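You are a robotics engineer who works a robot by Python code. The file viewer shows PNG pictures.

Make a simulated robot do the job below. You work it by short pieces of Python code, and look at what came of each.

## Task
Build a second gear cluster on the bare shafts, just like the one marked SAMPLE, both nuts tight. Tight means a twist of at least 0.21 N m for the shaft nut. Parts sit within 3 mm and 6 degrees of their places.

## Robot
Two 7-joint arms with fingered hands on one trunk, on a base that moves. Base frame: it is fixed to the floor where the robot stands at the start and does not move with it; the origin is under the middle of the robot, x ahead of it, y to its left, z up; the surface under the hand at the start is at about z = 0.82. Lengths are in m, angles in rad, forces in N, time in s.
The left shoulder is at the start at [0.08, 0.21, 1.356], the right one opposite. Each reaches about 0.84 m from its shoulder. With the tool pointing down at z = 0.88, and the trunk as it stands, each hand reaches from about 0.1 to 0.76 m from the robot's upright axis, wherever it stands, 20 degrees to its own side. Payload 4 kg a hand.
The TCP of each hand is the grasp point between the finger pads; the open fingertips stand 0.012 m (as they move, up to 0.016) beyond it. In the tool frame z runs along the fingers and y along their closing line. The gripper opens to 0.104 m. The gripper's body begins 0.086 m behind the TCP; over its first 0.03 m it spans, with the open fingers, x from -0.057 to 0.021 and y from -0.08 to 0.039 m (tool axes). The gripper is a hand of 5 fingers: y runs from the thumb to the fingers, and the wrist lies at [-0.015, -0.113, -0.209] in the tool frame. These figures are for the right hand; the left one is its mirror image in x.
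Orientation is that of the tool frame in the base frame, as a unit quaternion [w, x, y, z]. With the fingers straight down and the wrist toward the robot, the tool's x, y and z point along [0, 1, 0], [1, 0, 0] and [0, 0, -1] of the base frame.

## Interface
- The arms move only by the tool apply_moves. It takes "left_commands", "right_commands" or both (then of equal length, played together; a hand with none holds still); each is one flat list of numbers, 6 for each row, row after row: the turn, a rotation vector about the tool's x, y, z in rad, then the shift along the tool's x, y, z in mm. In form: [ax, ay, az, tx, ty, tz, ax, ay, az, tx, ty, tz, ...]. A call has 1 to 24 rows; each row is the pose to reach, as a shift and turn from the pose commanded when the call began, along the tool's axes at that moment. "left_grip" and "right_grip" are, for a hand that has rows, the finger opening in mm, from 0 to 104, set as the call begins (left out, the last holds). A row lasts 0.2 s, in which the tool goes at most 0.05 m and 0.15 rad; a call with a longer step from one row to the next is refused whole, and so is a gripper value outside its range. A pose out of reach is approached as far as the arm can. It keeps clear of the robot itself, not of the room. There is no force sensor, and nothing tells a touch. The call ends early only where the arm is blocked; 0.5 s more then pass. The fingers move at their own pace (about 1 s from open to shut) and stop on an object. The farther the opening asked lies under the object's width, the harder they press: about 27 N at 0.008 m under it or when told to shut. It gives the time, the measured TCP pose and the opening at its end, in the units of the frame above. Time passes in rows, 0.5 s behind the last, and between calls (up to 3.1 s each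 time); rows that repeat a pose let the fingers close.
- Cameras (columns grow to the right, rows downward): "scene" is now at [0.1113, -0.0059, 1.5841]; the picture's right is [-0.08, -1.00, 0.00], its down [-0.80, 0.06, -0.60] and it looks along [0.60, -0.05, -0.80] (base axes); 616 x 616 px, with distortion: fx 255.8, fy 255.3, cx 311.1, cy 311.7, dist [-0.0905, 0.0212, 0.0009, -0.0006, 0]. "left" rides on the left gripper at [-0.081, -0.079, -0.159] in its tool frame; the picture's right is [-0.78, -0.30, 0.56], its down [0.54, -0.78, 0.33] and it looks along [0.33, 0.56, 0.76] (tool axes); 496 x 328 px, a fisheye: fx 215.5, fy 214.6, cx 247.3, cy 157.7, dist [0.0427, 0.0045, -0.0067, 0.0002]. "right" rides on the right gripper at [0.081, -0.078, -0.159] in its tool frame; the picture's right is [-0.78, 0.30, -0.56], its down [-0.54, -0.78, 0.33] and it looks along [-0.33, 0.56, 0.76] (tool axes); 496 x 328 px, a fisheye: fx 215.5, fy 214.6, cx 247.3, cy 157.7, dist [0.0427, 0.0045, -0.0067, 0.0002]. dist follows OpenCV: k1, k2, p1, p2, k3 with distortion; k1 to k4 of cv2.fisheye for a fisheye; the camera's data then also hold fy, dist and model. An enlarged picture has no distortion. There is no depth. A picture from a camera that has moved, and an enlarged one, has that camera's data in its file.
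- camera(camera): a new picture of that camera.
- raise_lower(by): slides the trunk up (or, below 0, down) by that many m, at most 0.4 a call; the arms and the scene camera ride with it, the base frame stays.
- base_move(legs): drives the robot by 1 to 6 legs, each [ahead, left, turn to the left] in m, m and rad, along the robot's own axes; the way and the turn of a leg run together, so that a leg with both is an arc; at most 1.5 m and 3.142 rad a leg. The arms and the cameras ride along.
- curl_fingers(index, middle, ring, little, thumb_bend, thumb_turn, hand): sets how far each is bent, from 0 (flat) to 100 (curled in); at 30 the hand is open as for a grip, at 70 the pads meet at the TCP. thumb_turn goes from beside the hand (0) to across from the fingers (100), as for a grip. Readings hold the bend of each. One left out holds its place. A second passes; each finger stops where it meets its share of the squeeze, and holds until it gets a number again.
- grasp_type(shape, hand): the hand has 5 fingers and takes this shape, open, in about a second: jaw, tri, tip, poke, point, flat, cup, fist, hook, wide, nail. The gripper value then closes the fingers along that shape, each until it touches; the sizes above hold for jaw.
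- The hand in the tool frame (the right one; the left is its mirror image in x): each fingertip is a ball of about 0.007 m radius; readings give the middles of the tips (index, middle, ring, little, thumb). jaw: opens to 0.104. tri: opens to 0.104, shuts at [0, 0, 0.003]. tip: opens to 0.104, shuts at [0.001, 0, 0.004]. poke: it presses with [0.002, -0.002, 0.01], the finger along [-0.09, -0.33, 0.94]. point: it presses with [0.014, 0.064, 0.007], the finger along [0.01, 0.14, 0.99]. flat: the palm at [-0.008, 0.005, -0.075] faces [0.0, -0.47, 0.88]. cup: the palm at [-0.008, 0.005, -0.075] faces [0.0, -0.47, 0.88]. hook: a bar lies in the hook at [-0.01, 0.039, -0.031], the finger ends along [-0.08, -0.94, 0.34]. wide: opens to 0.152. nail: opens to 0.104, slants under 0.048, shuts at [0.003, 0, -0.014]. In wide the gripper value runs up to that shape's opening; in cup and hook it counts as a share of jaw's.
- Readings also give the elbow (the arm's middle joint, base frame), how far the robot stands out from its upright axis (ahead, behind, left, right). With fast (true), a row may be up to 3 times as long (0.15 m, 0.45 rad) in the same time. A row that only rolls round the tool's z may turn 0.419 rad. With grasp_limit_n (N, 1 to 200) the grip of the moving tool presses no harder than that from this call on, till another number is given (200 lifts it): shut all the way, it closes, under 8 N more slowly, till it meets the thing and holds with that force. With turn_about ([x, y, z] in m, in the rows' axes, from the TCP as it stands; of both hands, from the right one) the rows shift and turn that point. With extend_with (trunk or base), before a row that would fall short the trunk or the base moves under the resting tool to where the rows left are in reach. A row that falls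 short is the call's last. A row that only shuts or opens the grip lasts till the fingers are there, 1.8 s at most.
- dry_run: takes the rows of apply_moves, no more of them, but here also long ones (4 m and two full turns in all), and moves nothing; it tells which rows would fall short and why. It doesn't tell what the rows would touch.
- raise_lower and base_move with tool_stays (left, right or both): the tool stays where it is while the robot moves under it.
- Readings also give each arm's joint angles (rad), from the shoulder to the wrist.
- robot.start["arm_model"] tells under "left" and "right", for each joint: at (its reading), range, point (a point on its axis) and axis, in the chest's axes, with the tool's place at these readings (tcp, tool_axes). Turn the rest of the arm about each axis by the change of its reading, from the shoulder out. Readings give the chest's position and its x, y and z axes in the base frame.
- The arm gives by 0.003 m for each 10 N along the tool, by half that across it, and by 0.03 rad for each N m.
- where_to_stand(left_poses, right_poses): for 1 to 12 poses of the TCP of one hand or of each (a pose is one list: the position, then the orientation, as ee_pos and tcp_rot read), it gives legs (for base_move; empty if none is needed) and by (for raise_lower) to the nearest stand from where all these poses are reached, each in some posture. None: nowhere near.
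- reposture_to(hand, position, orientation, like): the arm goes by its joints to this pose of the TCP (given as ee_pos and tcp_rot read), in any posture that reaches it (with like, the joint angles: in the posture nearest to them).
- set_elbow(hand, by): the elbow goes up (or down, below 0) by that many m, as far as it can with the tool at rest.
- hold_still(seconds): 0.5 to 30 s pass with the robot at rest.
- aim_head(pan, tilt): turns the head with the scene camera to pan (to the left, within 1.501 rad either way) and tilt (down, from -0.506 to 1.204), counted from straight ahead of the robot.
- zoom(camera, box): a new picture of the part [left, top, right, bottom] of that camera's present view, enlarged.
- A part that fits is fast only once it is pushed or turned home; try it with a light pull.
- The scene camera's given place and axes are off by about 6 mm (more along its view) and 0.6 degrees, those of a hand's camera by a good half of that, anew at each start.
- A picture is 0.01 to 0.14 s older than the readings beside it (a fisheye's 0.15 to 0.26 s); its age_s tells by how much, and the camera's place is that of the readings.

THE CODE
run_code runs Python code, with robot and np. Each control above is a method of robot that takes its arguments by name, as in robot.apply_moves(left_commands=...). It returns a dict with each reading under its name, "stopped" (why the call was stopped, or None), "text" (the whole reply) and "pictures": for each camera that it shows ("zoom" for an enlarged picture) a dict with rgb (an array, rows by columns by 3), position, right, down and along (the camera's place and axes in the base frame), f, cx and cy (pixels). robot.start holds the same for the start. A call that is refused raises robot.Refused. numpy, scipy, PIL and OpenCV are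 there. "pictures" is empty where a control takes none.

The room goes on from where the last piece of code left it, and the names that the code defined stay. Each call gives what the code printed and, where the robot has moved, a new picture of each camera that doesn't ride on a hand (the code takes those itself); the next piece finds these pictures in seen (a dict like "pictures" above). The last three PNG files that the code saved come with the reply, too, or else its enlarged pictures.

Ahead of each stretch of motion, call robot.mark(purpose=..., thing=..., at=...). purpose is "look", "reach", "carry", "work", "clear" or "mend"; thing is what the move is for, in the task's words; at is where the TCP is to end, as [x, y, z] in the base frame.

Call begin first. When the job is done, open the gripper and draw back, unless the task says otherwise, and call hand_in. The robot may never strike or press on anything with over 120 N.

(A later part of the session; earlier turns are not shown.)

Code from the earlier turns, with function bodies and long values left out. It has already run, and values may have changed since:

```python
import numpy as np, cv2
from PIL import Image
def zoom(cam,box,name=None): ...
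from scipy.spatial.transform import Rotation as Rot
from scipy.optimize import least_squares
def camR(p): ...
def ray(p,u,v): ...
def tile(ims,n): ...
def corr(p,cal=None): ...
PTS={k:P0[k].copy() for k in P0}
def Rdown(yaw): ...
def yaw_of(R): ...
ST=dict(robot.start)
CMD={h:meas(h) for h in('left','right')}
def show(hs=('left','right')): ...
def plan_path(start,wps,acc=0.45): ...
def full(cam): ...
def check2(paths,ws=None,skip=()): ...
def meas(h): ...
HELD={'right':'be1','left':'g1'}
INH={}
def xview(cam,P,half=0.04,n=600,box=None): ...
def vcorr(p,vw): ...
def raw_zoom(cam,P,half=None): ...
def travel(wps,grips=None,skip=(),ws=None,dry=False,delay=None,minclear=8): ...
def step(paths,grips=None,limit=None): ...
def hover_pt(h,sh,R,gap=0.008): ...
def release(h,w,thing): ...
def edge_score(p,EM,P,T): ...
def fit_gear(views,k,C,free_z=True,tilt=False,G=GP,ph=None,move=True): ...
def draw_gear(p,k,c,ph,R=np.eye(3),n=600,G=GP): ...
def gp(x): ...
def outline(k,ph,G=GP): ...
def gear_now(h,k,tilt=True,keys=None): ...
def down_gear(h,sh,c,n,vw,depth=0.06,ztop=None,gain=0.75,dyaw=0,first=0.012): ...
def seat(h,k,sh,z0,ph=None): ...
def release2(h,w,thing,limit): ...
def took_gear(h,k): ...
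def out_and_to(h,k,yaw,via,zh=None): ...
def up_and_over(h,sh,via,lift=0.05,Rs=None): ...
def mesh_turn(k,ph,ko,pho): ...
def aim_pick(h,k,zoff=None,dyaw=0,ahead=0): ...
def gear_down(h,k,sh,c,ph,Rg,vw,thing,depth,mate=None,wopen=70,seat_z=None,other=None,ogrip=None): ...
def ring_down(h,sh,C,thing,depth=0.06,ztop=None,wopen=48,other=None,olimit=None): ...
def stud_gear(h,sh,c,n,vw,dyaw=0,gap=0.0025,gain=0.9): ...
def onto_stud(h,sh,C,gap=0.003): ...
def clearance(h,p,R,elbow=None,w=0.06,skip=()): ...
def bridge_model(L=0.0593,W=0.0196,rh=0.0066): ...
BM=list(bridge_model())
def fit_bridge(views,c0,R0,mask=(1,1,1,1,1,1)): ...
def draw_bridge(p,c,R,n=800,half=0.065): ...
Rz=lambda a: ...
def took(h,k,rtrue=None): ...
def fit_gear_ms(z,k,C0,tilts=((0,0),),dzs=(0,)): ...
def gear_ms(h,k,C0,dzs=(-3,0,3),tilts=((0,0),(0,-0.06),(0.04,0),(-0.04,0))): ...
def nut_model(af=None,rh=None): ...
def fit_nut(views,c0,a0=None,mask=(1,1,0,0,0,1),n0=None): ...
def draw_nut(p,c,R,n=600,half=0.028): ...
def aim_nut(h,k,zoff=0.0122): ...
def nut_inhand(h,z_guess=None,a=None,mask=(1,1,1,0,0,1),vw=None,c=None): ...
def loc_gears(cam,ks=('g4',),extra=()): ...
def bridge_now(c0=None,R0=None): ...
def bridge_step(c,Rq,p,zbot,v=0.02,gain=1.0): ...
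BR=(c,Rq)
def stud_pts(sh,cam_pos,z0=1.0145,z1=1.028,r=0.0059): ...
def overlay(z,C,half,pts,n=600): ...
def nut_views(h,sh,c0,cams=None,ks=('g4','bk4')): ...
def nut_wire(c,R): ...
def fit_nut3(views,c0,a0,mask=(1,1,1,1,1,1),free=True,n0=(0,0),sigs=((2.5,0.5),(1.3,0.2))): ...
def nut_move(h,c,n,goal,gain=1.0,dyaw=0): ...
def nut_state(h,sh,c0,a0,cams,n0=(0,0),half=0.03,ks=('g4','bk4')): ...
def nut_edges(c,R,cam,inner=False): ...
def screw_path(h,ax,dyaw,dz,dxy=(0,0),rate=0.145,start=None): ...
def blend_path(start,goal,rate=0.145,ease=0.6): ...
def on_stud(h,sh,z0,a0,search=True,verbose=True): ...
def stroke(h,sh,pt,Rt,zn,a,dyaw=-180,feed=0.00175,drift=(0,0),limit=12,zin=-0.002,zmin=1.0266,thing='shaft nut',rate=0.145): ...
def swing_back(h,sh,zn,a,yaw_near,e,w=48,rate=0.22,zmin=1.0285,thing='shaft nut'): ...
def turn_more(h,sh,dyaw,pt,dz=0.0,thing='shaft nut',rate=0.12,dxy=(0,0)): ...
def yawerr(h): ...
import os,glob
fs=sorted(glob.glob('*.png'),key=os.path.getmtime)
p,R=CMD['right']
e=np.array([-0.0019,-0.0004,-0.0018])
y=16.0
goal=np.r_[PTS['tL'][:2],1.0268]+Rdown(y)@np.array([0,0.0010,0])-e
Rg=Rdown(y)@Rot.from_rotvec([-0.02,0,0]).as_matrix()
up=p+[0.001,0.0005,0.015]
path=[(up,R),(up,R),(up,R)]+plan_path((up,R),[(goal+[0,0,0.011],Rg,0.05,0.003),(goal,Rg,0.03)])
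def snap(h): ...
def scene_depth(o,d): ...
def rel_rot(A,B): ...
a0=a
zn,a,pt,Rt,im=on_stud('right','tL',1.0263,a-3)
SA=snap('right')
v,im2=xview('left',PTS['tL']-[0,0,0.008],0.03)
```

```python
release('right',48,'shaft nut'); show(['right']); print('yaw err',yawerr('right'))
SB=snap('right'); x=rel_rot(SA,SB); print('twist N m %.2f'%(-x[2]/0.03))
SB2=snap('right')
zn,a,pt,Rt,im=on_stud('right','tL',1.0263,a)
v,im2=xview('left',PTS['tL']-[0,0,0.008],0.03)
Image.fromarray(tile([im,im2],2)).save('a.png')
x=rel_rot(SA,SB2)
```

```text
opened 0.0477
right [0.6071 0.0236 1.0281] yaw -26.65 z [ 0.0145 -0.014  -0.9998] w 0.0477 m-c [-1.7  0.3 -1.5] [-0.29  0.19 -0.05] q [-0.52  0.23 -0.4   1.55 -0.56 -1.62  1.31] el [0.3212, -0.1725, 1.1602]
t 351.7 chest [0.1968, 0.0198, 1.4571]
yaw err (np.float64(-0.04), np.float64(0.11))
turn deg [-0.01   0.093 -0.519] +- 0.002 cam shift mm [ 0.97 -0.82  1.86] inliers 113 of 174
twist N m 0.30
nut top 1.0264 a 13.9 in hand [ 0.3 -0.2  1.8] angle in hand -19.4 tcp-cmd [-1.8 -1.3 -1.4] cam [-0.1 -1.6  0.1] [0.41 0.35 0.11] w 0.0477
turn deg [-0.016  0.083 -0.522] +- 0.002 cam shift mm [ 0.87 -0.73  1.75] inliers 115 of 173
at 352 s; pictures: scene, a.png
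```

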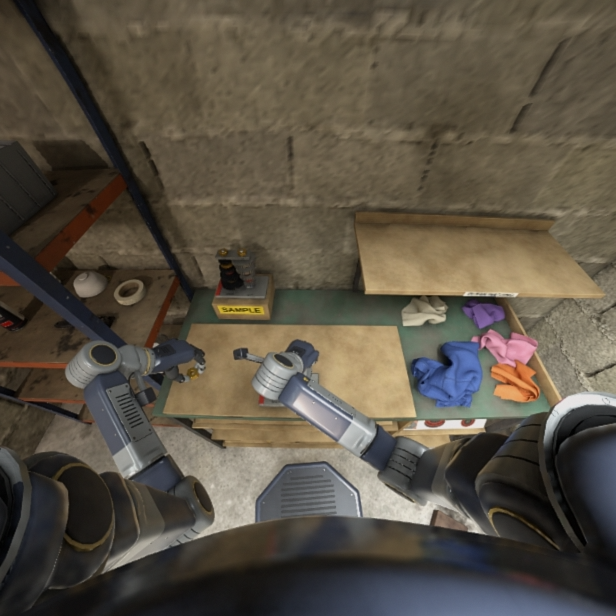

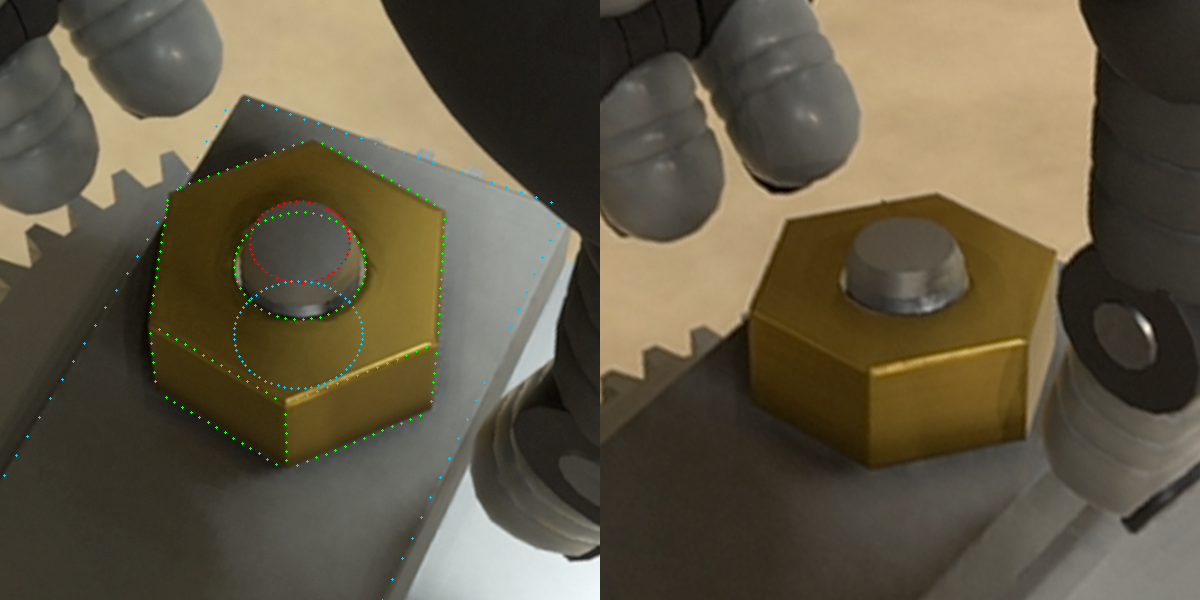

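```python
NUTL=(zn,a)
cl,al,Rl,zl,ihl=nut_inhand('left',a=yaw_of(meas('left')[1]))
c4,a4,R4,s,u=fit_nut3([zl],cl,al); pL,RL=meas('left'); print(RL.T@(c4-pL)*1000,a4-yaw_of(RL),R4[:,2],RL[:,2])
INH['left']['c']=np.array([-0.0004,-0.0012,-0.002])
p,R=CMD['right']; Y0L=58
hov=PTS['tM']+[0,0,0.0124+0.008]-Rdown(Y0L)@INH['left']['c']
wp={'right':[(p+[0,0,0.035],R,0.1,0.015),(np.array([0.595,-0.08,1.078]),Rdown(0),0.2,0.04),(np.array([0.585,-0.205,1.07]),Rdown(42),0.2)],
    'left':[(np.array([0.60,0.19,1.08]),Rdown(5),0.2,0.04),(hov+[0,0,0.024],Rdown(Y0L),0.2,0.012),(hov,Rdown(Y0L),0.06)]}
P=travel(wp,dry=True,delay={'left':3},skip=('tL',))
print(check2({'left':screw_path('left',PTS['tM'],-205,0,start=(np.r_[PTS['tM'][:2],1.028],Rdown(62))),'right':[P['right'][-1]]},{'left':0.046}))
```

```text
nut [0.5839 0.2938 1.0771] in hand [ 1.7 -0.7 -2.3] angle in hand 6.6 axis [0. 0. 1.] score 0.41
[ 2.2264 -0.1488 -1.6539] 6.921565265150591 [ 0.0149 -0.0135  0.9998] [ 0.001   0.0038 -1.    ]
{'l:tM': 5, 'r:shelf': 39, 'r:tM': 42} 22
NOT MOVED []
({'l:tM': 12, 'l:tL': 13, 'r:shelf': 39}, 25)
at 352 s; pictures: 1923_zoom.png
```

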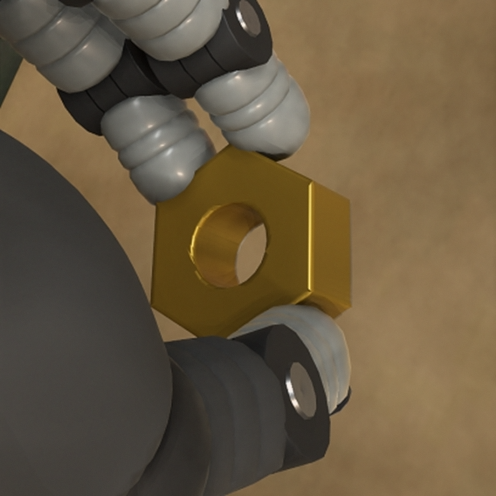

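```python
INH['left']['c']=np.array([0.002,-0.0004,-0.002])
hov=PTS['tM']+[0,0,0.0124+0.008]-Rdown(Y0L)@INH['left']['c']
wp['left']=[(np.array([0.60,0.19,1.08]),Rdown(5),0.2,0.04),(hov+[0,0,0.024],Rdown(Y0L),0.2,0.012),(hov,Rdown(Y0L),0.06)]
robot.mark(purpose='carry',thing='second shaft nut',at=hov.tolist())
P=travel(wp,delay={'left':3},skip=('tL',))
p,R=meas('left')
c,a,Rn,pt,Rt=nut_state('left','tM',p+R@INH['left']['c'],Y0L+7,('left','right'))
```

```text
{'l:tM': 6, 'r:shelf': 39, 'r:tM': 42} 22
right [ 0.5842 -0.2043  1.0696] yaw 42.03 z [-0.0021 -0.0044 -1.    ] w 0.0477 m-c [-0.8  0.7 -0.4] [-0.25  0.12  0.04] q [ 0.11  0.01  0.29  1.92  0.57 -1.62 -1.02] el [0.2574, -0.1847, 1.155]
left [0.6138 0.0845 1.0493] yaw 58.12 z [-0.0068 -0.0007 -1.    ] w 0.0227 m-c [-1.  -2.6  0.6] [-0.04  0.39  0.12] q [-0.24  0.34 -0.6   1.54 -0.47 -1.96  1.67] el [0.3578, 0.2189, 1.1648]
t 357.3 chest [0.1972, 0.0184, 1.4552]
loc left [-0.7  1.4 -0.5] score 0.82
loc right [ 1.  -0.5  1.2] score 0.73
nut top [0.6106 0.0875 1.0487] from stud top mm [-2.2 -0.2 18.4] a 66.9 axis [ 0.031 -0.022  0.999] score 0.67 [ 0.7 -0.2]
  in hand [3.  0.1 0.1] angle in hand 8.8 tcp [0.6131 0.0859 1.0488] tcp-cmd [-1.7 -1.2  0. ]
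at 357 s; pictures: scene, a.png
```

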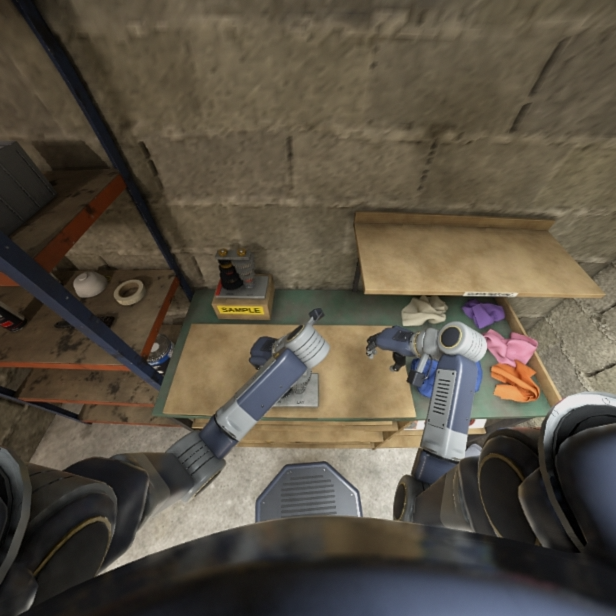

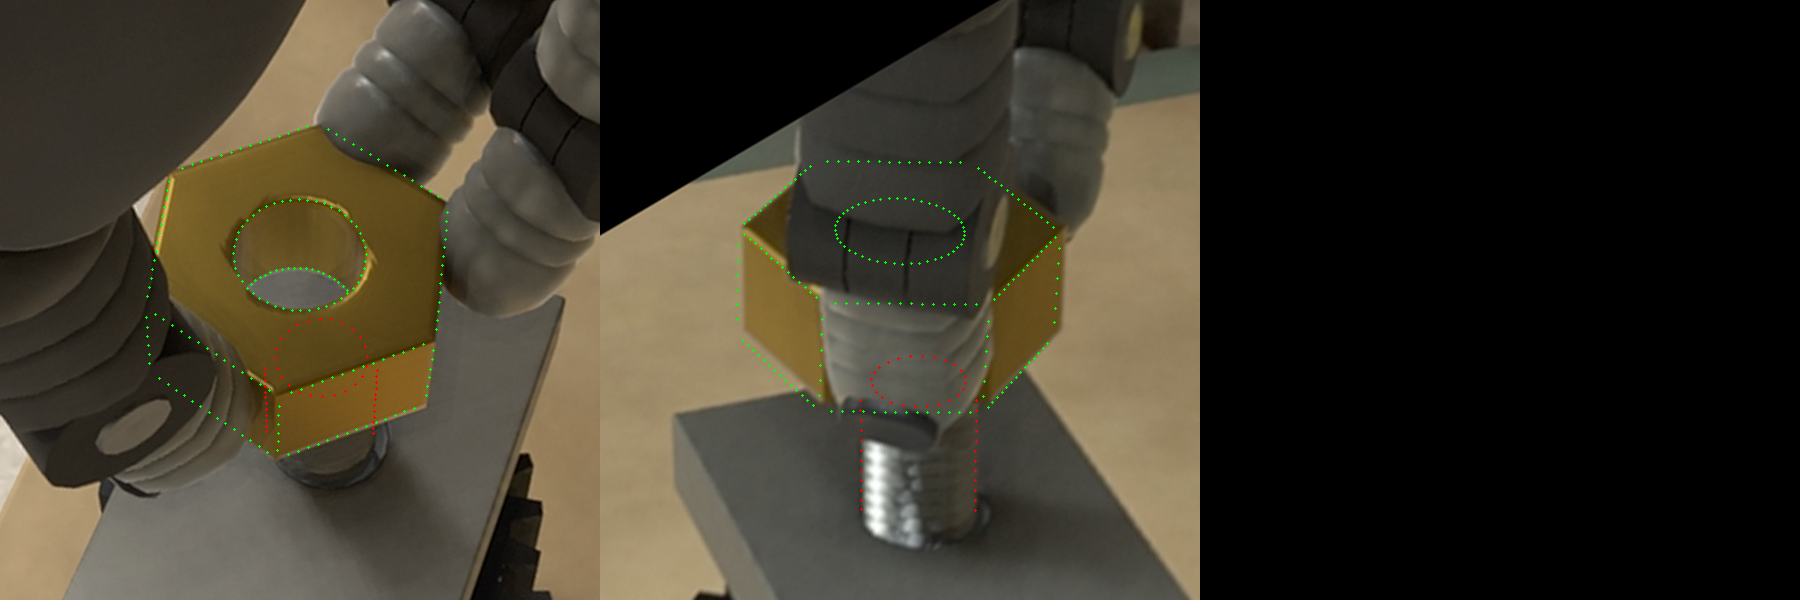

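```python
n=np.array([0.024,-0.018,1.0]); n/=np.linalg.norm(n); cc=c+[0.0002,-0.0004,0.0006]
goal=PTS['tM']+[0,0,0.0124+0.0012]
p2,R2=nut_move('left',cc,n,goal,0.9); p,R=CMD['left']; print((p2-p)*1000)
robot.mark(purpose='carry',thing='second shaft nut',at=p2.tolist())
pm=p+(p2-p)*[1,1,0.45]
step({'left':plan_path((p,R),[(pm,R2,0.02,0.002),(p2,R2,0.015)])}); show(['left'])
vws={cam:loc_gears(cam,('g4','bk4')) for cam in('left','right')}
vb=[vcorr(raw_zoom(cam,BR[0],62),vws[cam]) for cam in vws]
cb,Rb_,s=fit_bridge(vb,BR[0],BR[1],(1,1,0,0,0,1)); print('bridge',cb,(cb-BR[0])*1000,np.degrees(Rot.from_matrix(Rb_@BR[1].T).as_rotvec()),s)
Image.fromarray(tile([draw_bridge(v,cb,Rb_) for v in vb],2)).save('b.png')
BRX=[(cb+BM[0]@Rb_.T,BM[1]@Rb_.T,1.0)]
c,a,Rn,pt,Rt=nut_state('left','tM',goal,a,('left','right'))
```

```text
[ 1.8389  0.5701 -5.2483]
left [0.6153 0.0857 1.0433] yaw 57.99 z [ 0.0173 -0.0185 -0.9997] w 0.0227 m-c [-1.3 -1.9 -0.2] [-0.03  0.39 -0.01] q [-0.23  0.31 -0.6   1.55 -0.48 -1.91  1.68] el [0.3493, 0.2248, 1.1638]
t 358.5 chest [0.1972, 0.0184, 1.4552]
loc left [-0.2  1.8  0.8] score 0.60
loc right [1.4 0.2 0.9] score 0.45
bridge [0.6109 0.0576 1.0142] [0.5803 2.6004 0.    ] [ 0.     -0.     -1.4838] 0.4864785970185926
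loc left [-0.2  1.8  0.8] score 0.85
loc right [1.5 0.3 0.8] score 0.68
nut top [0.6131 0.0888 1.0445] from stud top mm [ 0.3  1.  14.2] a 67.4 axis [-0.001 -0.     1.   ] score 0.67 [ 0.3 -0.3]
  in hand [ 2.4 -0.  -0.6] angle in hand 9.5 tcp [0.6151 0.0875 1.044 ] tcp-cmd [-1.5 -0.1  0.5]
at 358 s; pictures: scene, b.png, a.png
```

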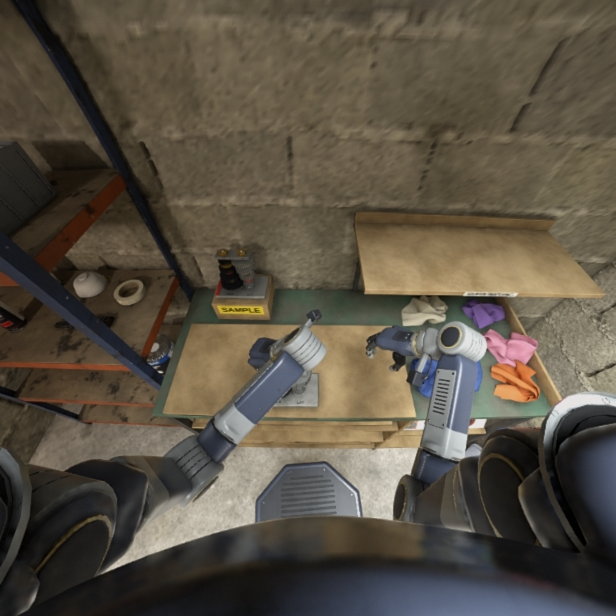

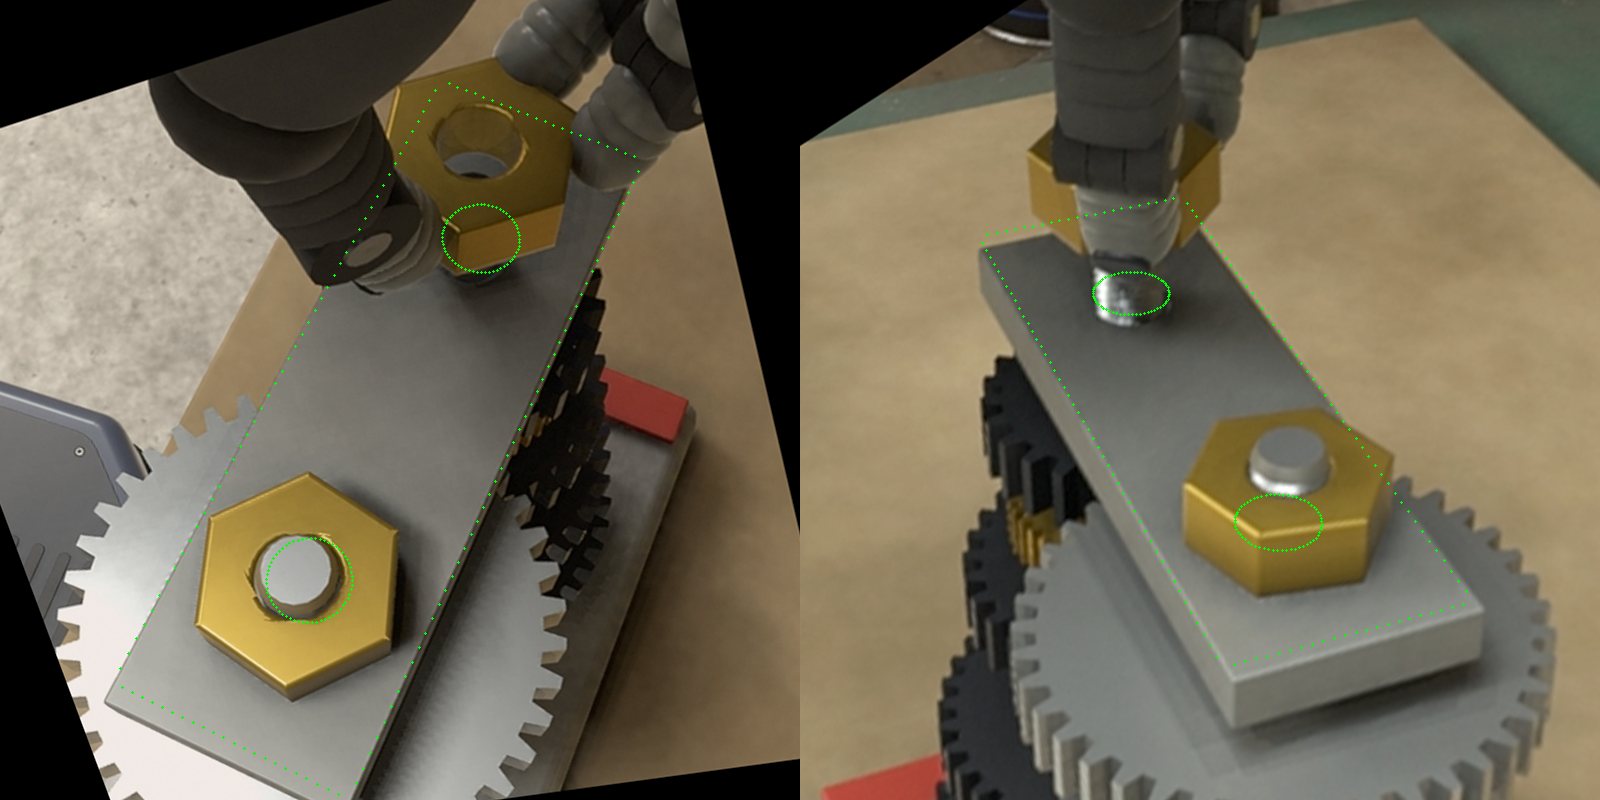

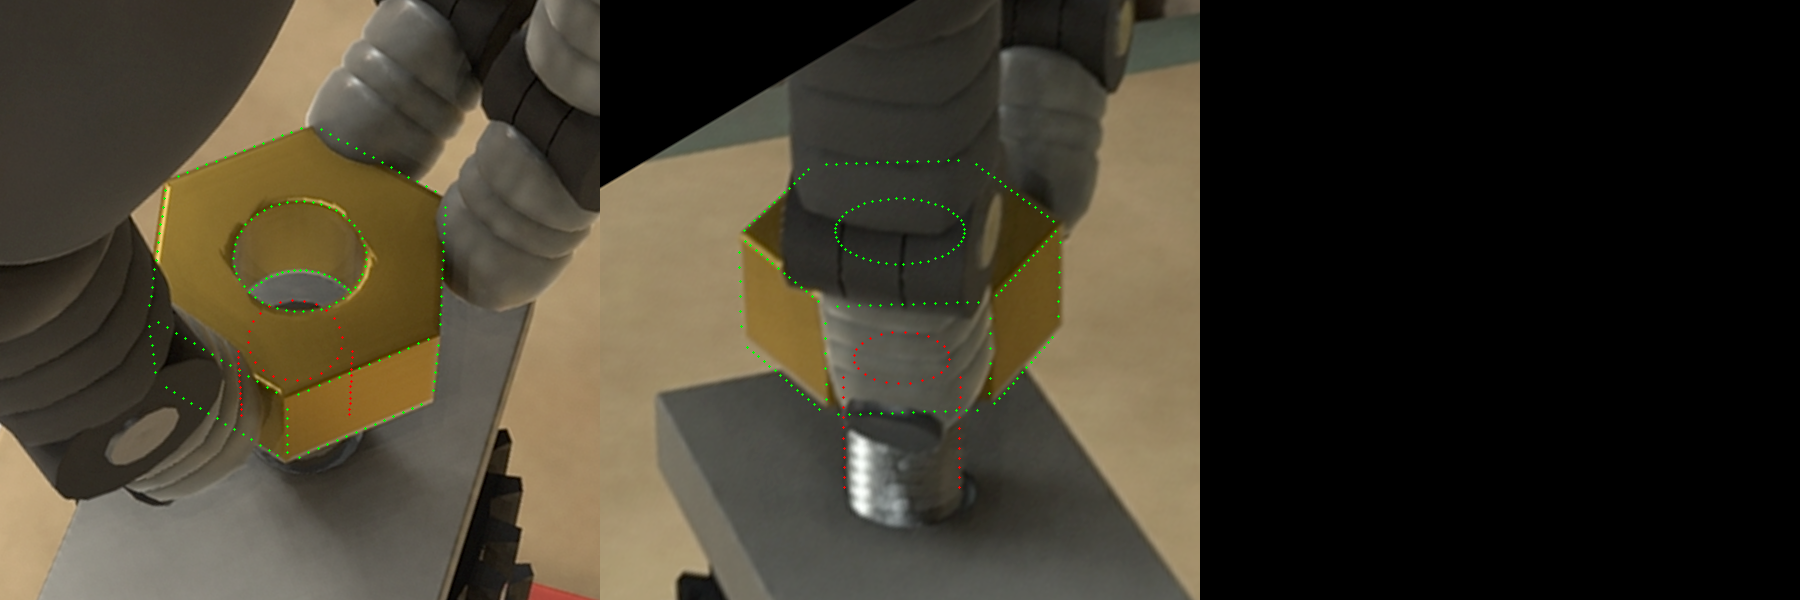

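```python
best=None
for dy in(-0.001,0,0.0007):
    for da in(-0.5,-1.3):
        o=fit_bridge(vb,BR[0]+[0.0006,dy,0],Rz(da)@Rz(np.degrees(np.arctan2(BR[1][1,0],BR[1][0,0]))),(1,1,0,0,0,1))
        print(o[0],round(np.degrees(np.arctan2(o[1][1,0],o[1][0,0])),2),round(o[2],3))
        if best is None or o[2]>best[2]: best=o
cb,Rb_,s=best
Image.fromarray(tile([draw_bridge(v,cb,Rb_) for v in vb],2)).save('b.png')
BRX=[(cb+BM[0]@Rb_.T,BM[1]@Rb_.T,1.0)]
c,a,Rn,pt,Rt=nut_state('left','tM',goal,a,('left','right'))
```

```text
[0.6102 0.0544 1.0142] -6.4 0.544
[0.6103 0.0544 1.0142] -6.51 0.544
[0.6107 0.0571 1.0142] -6.76 0.489
[0.6107 0.0571 1.0142] -6.76 0.489
[0.6107 0.0571 1.0142] -6.76 0.489
[0.6107 0.0571 1.0142] -6.76 0.489
loc left [-0.2  1.9  0.6] score 0.85
loc right [1.5 0.3 0.8] score 0.73
nut top [0.6131 0.089  1.044 ] from stud top mm [ 0.2  1.3 13.7] a 67.6 axis [ 0.003 -0.002  1.   ] score 0.67 [ 0.6 -0.5]
  in hand [ 2.5  0.2 -0.2] angle in hand 9.6 tcp [0.6151 0.0876 1.0439] tcp-cmd [-1.5 -0.1  0.4]
at 358 s; pictures: b.png, a.png
```

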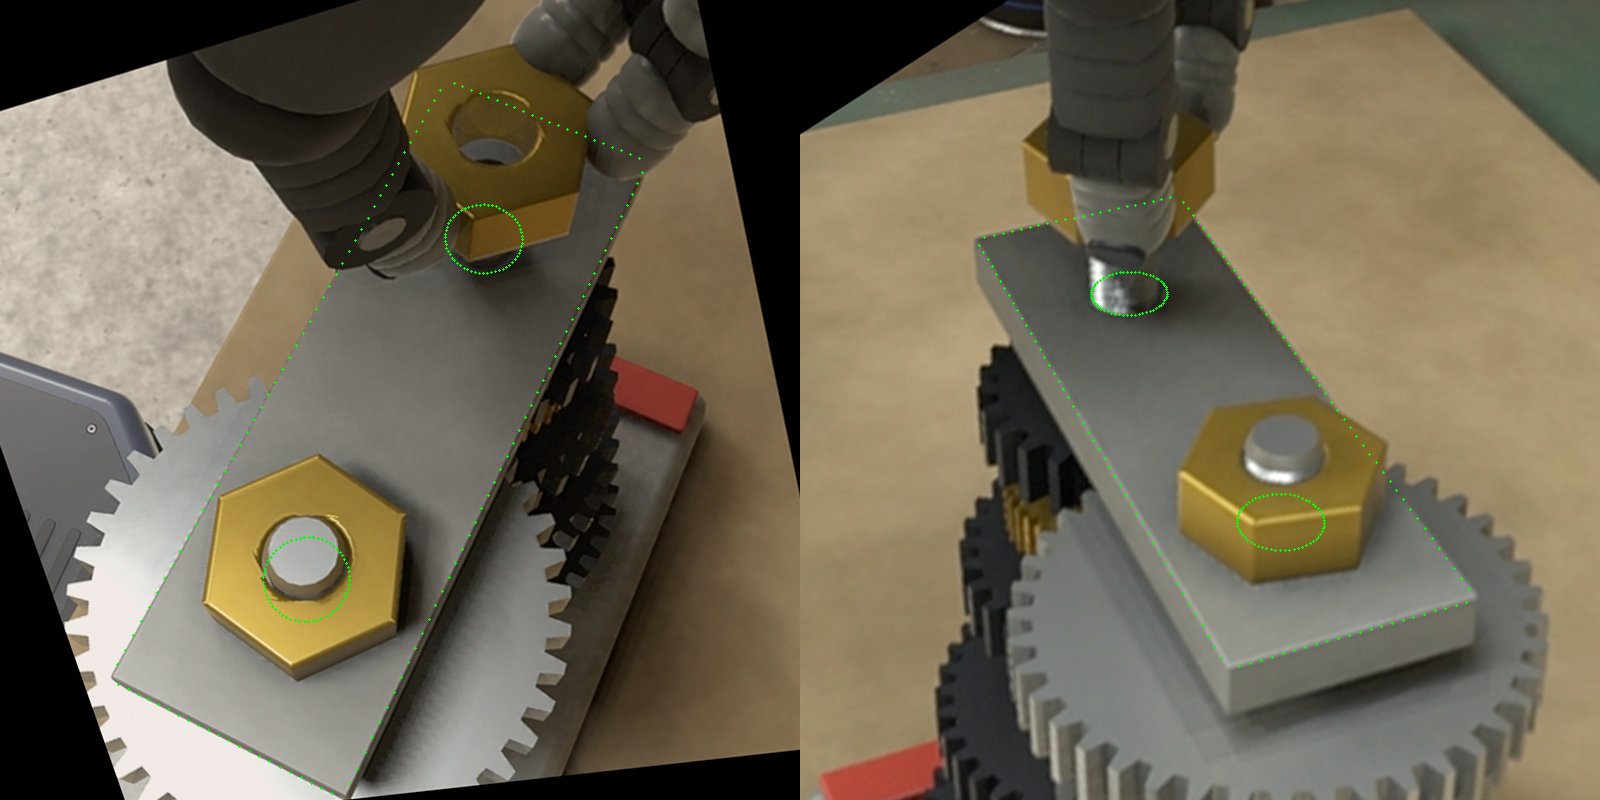

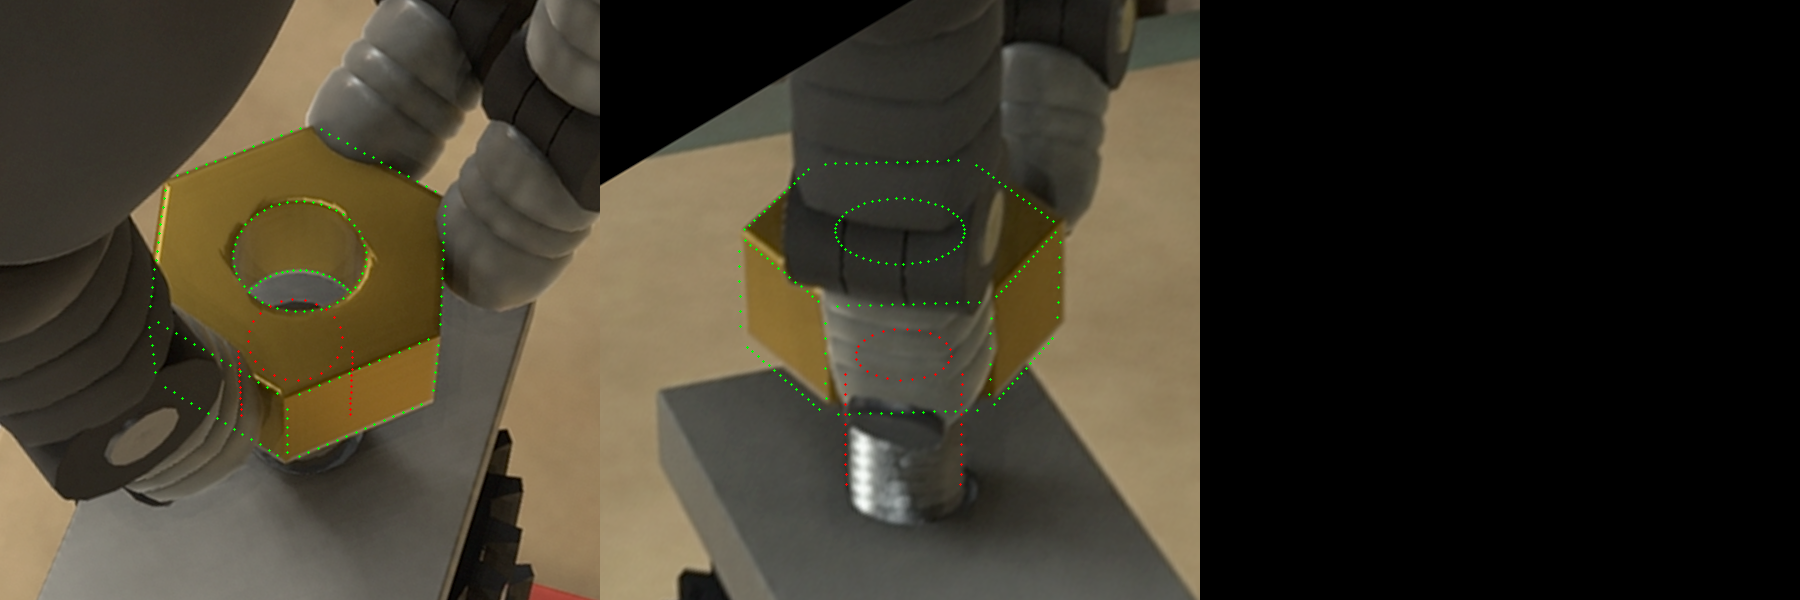

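```python
BR=(cb,Rb_)
p,R=CMD['left']; p1=p+[-0.0003,-0.0008,-0.001]; p2=p1+[0,0,-0.0055]
robot.mark(purpose='carry',thing='second shaft nut',at=p2.tolist())
step({'left':plan_path((p,R),[(p1,R,0.008,0.0005),(p2,R,0.009)])}); show(['left'])
c,a,Rn,pt,Rt=nut_state('left','tM',PTS['tM']+[0,0,0.008],a,('left','right'))
```

```text
left [0.6165 0.0863 1.0374] yaw 57.88 z [ 0.0179 -0.0152 -0.9997] w 0.0232 m-c [ 0.2 -0.5  0.4] [ 0.16  0.34 -0.12] q [-0.23  0.3  -0.6   1.54 -0.48 -1.9   1.69] el [0.3478, 0.2246, 1.1635]
t 359.6 chest [0.1972, 0.0186, 1.4552]
loc left [-1.8  0.1  0.5] score 0.79
loc right [1.6 0.4 0.9] score 0.74
nut top [0.6129 0.0871 1.0396] from stud top mm [ 0.  -0.7  9.2] a 69.2 axis [0.017 0.027 0.999] score 0.71 [-0.1  0.4]
  in hand [ 1.8 -0.4 -1.7] angle in hand 11.4 tcp [0.6147 0.0864 1.0379] tcp-cmd [-1.6 -0.4  0.9]
at 360 s; pictures: scene, a.png
```

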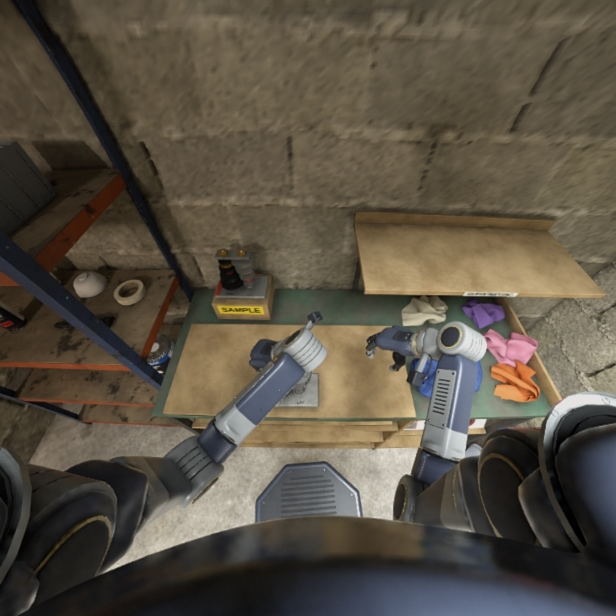

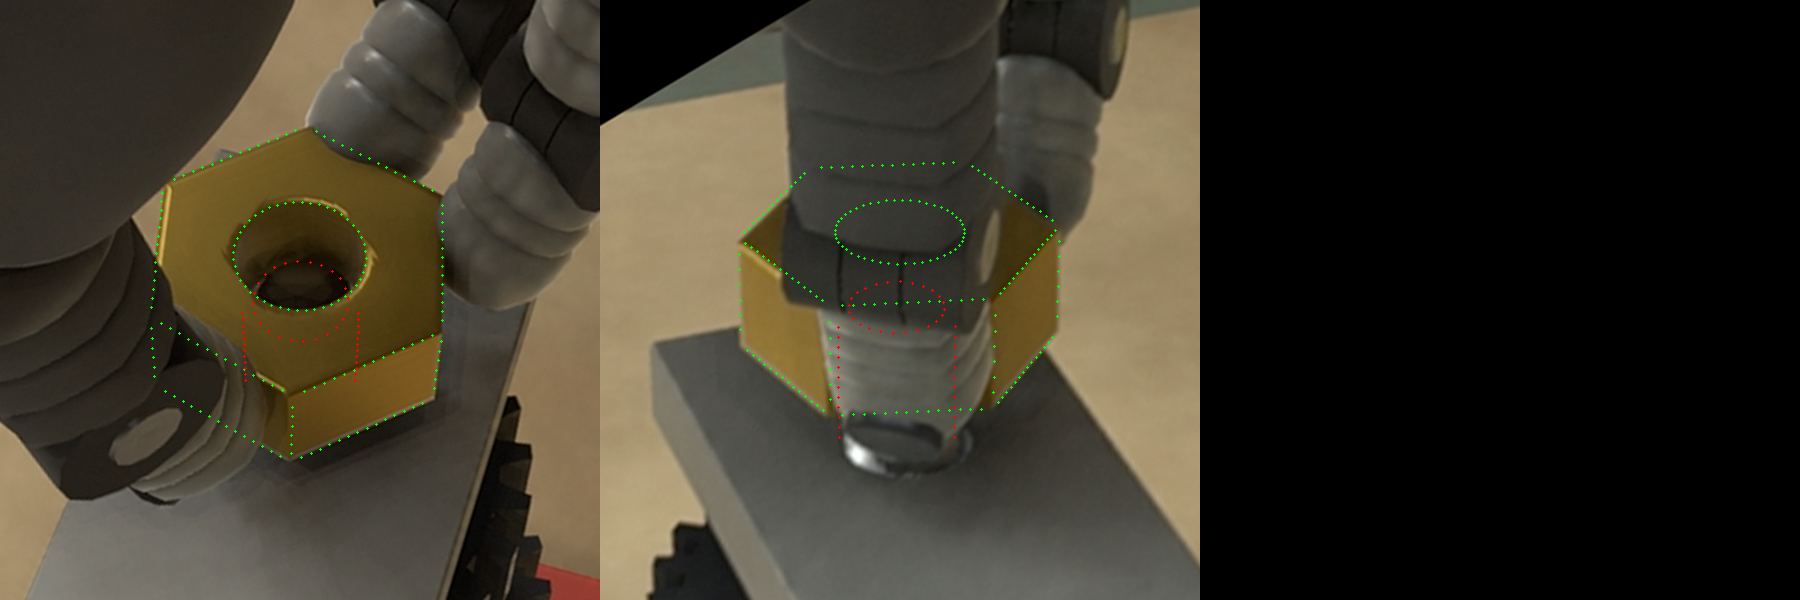

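```python
e=np.array([-0.0016,-0.0002,0]); path=screw_path('left',PTS['tM']-e,-90,-0.0052,(0.0,0.0))
robot.mark(purpose='work',thing='second shaft nut',at=path[-1][0].tolist())
step({'left':path}); show(['left'])
c,a,Rn,pt,Rt=nut_state('left','tM',c-[0,0,0.005],a-90,('left','right'))
print(np.round(np.array(ST['left_fingertips'])[[0,1,4]]*1000,1).tolist())
```

```text
left [0.6117 0.0855 1.0317] yaw -31.78 z [-0.0137 -0.0255 -0.9996] w 0.0217 m-c [-1.6 -0.7 -0.1] [-0.08 -0.24  0.22] q [ 0.14 -0.04 -0.38  1.82  0.22 -1.18 -0.33] el [0.2442, 0.233, 1.1568]
t 362.3 chest [0.1966, 0.0191, 1.4564]
loc left [1.3 0.1 0.5] score 0.60
loc right [2.3 0.7 0.1] score 0.72
nut top [0.6137 0.0876 1.0327] from stud top mm [ 0.9 -0.2  2.4] a -19.4 axis [-0.014 -0.     1.   ] score 0.74 [-0.7 -0.1]
  in hand [ 2.1 -0.4 -0.6] angle in hand 12.4 tcp [0.613  0.0856 1.0322] tcp-cmd [-0.3 -0.6  0.4]
[[-8.4, 15.9, 3.5], [9.0, 16.8, 4.2], [-1.2, -19.3, 3.6]]
at 362 s; pictures: scene, a.png
```

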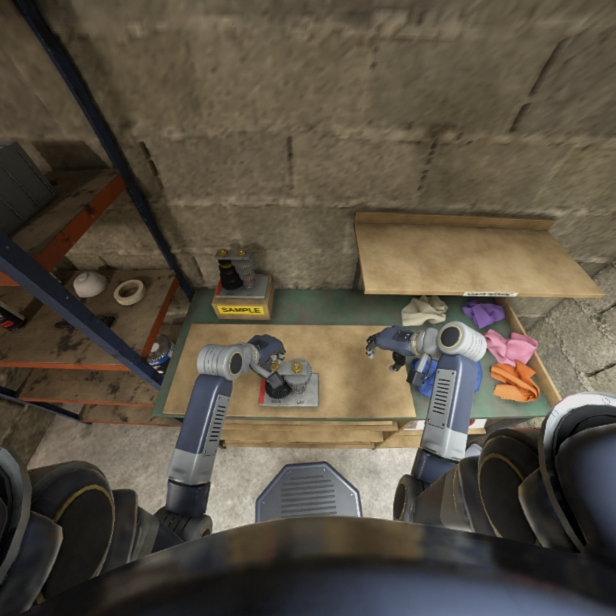

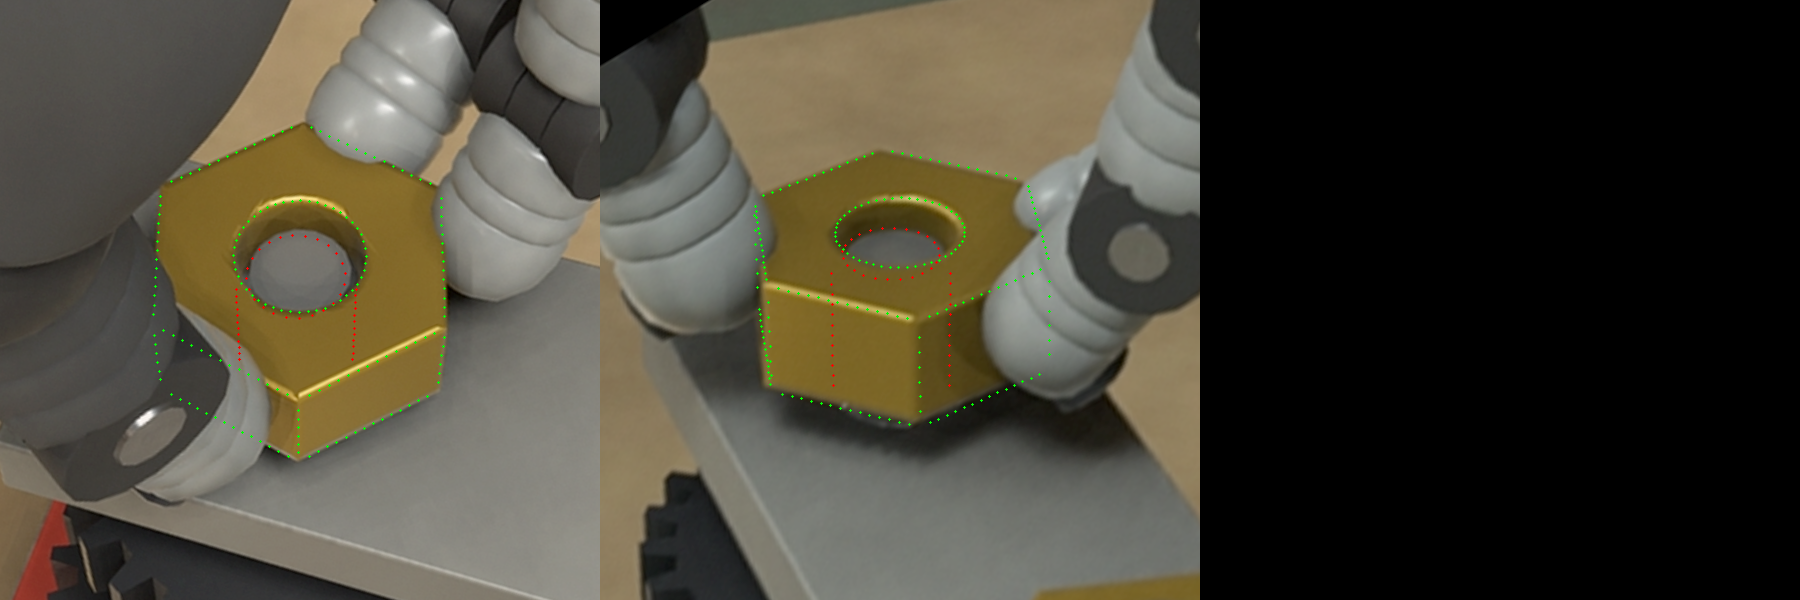

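```python
e=np.array([-0.0011,-0.0005,0]); path=screw_path('left',PTS['tM']-e,-108,-0.0013,(0.0003,0.0),rate=0.145)
robot.mark(purpose='work',thing='second shaft nut',at=path[-1][0].tolist())
step({'left':path}); show(['left'])
zn,a,pt,Rt,im=on_stud('left','tM',1.0324,a-104)
v,im2=xview('right',PTS['tM']-[0,0,0.006],0.03); v,im3=xview('scene',PTS['tM']-[0,0,0.006],0.03)
print(np.round(np.array(ST['left_fingertips'])[[0,1,4]]*1000,1).tolist())
Image.fromarray(tile([im,im2,im3],3)).save('a.png')
```

```text
left [0.6138 0.089  1.0311] yaw -140.08 z [-0.022   0.0213 -0.9995] w 0.0224 m-c [ 1.4 -0.5  0.6] [-0.19  0.28 -0.08] q [ 0.1   0.62 -0.52  1.09  0.88 -1.96 -1.95] el [0.4327, 0.2546, 1.204]
t 365.3 chest [0.1971, 0.0191, 1.4559]
nut top 1.0326 a -128.7 in hand [ 1.7 -0.9 -2.2] angle in hand 11.4 tcp-cmd [-1.4 -1.  -0.1] cam [-2.8 -0.4 -0.6] [0.38 0.64 0.1 ] w 0.0224
[[-9.1, 15.9, 3.6], [8.3, 18.0, 4.4], [0.0, -19.3, 1.9]]
at 365 s; pictures: scene, a.png
```

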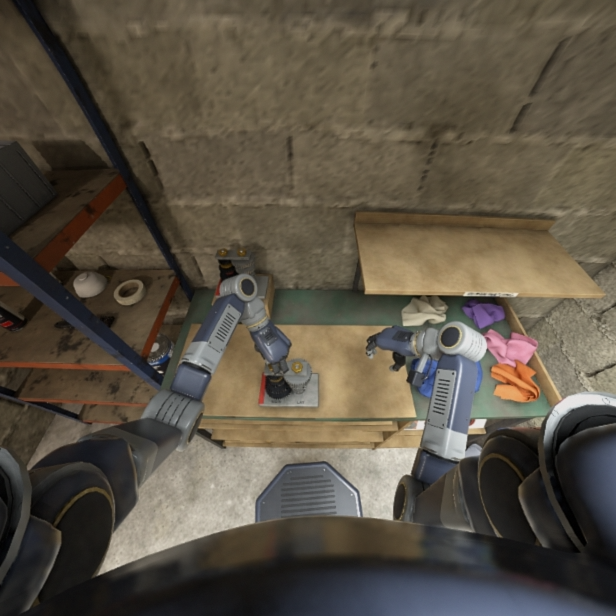

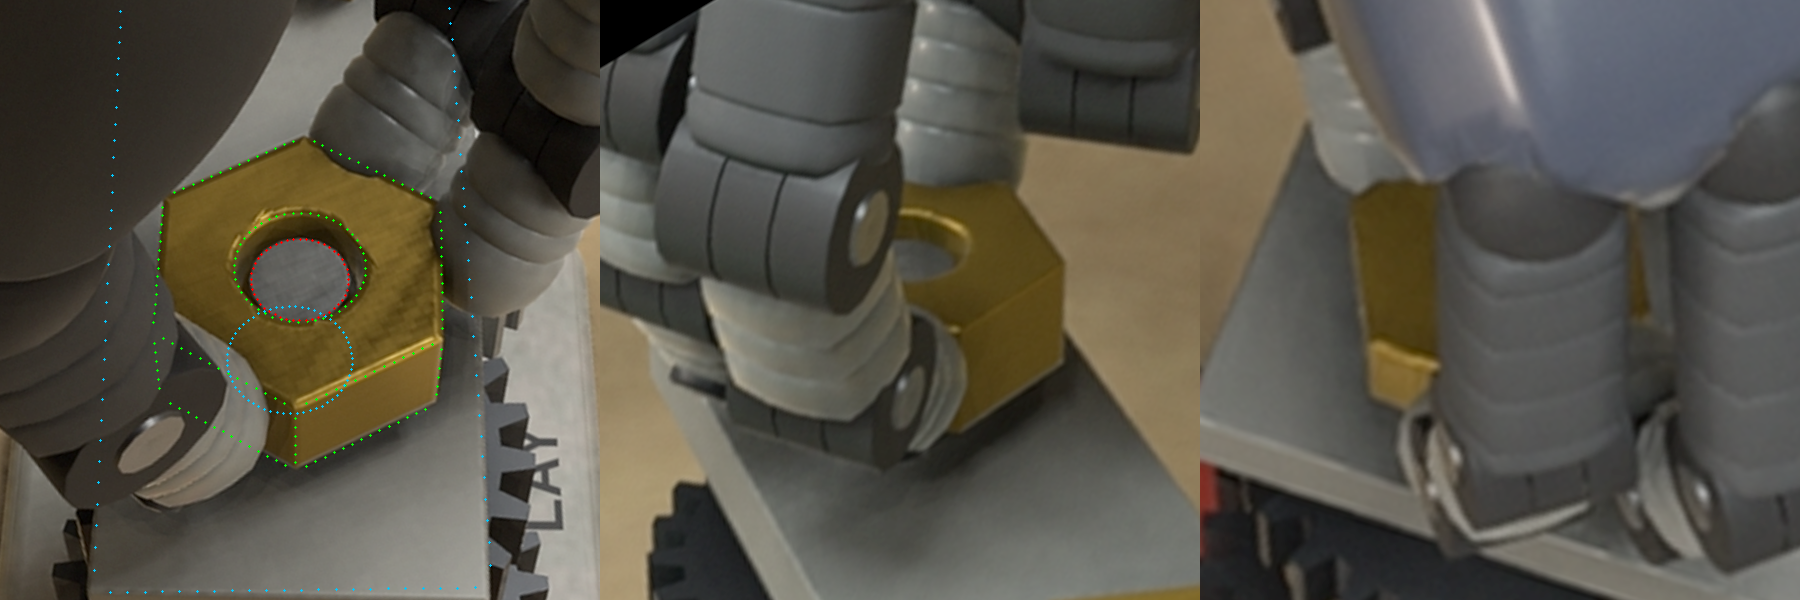

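```python
HELD.pop('left',None); LOG2=[]; TH='second shaft nut'; ims=[]
y=swing_back('left','tM',zn,a,52,np.array([-0.0015,-0.001,0.0002]),w=46,thing=TH)
zn,a,pt,Rt,im=on_stud('left','tM',zn,y); LOG2.append((zn,a)); ims.append(im)
assert np.linalg.norm(pt[:2]-PTS['tM'][:2])<0.0045 and 1.031<zn<1.0342
stroke('left','tM',pt,Rt,zn,a,dyaw=-146-yaw_of(Rt),drift=(0.0,0.0),limit=15,rate=0.18,thing=TH)
zn,a,pt,Rt,im=on_stud('left','tM',zn-0.0009,-128); LOG2.append((zn,a)); ims.append(im)
Image.fromarray(tile(ims,2)).save('a.png')
```

```text
left [0.6138 0.0871 1.0317] yaw 51.74 z [-0.0052 -0.0013 -1.    ] w 0.0465 m-c [-1.2 -2.4  1.3] [-0.07  0.3   0.4 ] q [-0.19  0.27 -0.64  1.56 -0.5  -1.84  1.58] el [0.3396, 0.2295, 1.1622]
t 370.0 chest [0.1969, 0.0186, 1.4557]
nut top 1.0327 a 51.0 in hand [-0.1 -1.8 -1.5] angle in hand -0.7 tcp-cmd [-1.1 -0.4  0.8] cam [ 0.1  2.1 -0.6] [0.47 0.42 0.1 ] w 0.0465
fix [-0.3 -0.5 -0.4] -0.7 rows 22
left [0.6139 0.0869 1.0285] yaw -147.11 z [-0.0026  0.0007 -1.    ] w 0.0233 m-c [ 0.9 -0.6 -0.6] [ 0.04  0.15 -0.21] q [ 0.11  0.65 -0.59  1.05  0.91 -1.96 -2.05] el [0.4431, 0.2582, 1.21]
t 374.9 chest [0.1986, 0.0187, 1.4574]
[[-8.4, 16.8, 4.3], [8.6, 17.1, 4.0], [0.0, -21.3, 3.5]]
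nut top 1.0319 a -104.9 in hand [-1.3 -1.1 -3.6] angle in hand -17.8 tcp-cmd [-0.4 -1.4 -0.7] cam [-1.3 -0.8 -0.1] [0.42 0.65 0.09] w 0.0233
at 375 s; pictures: scene, a.png
```

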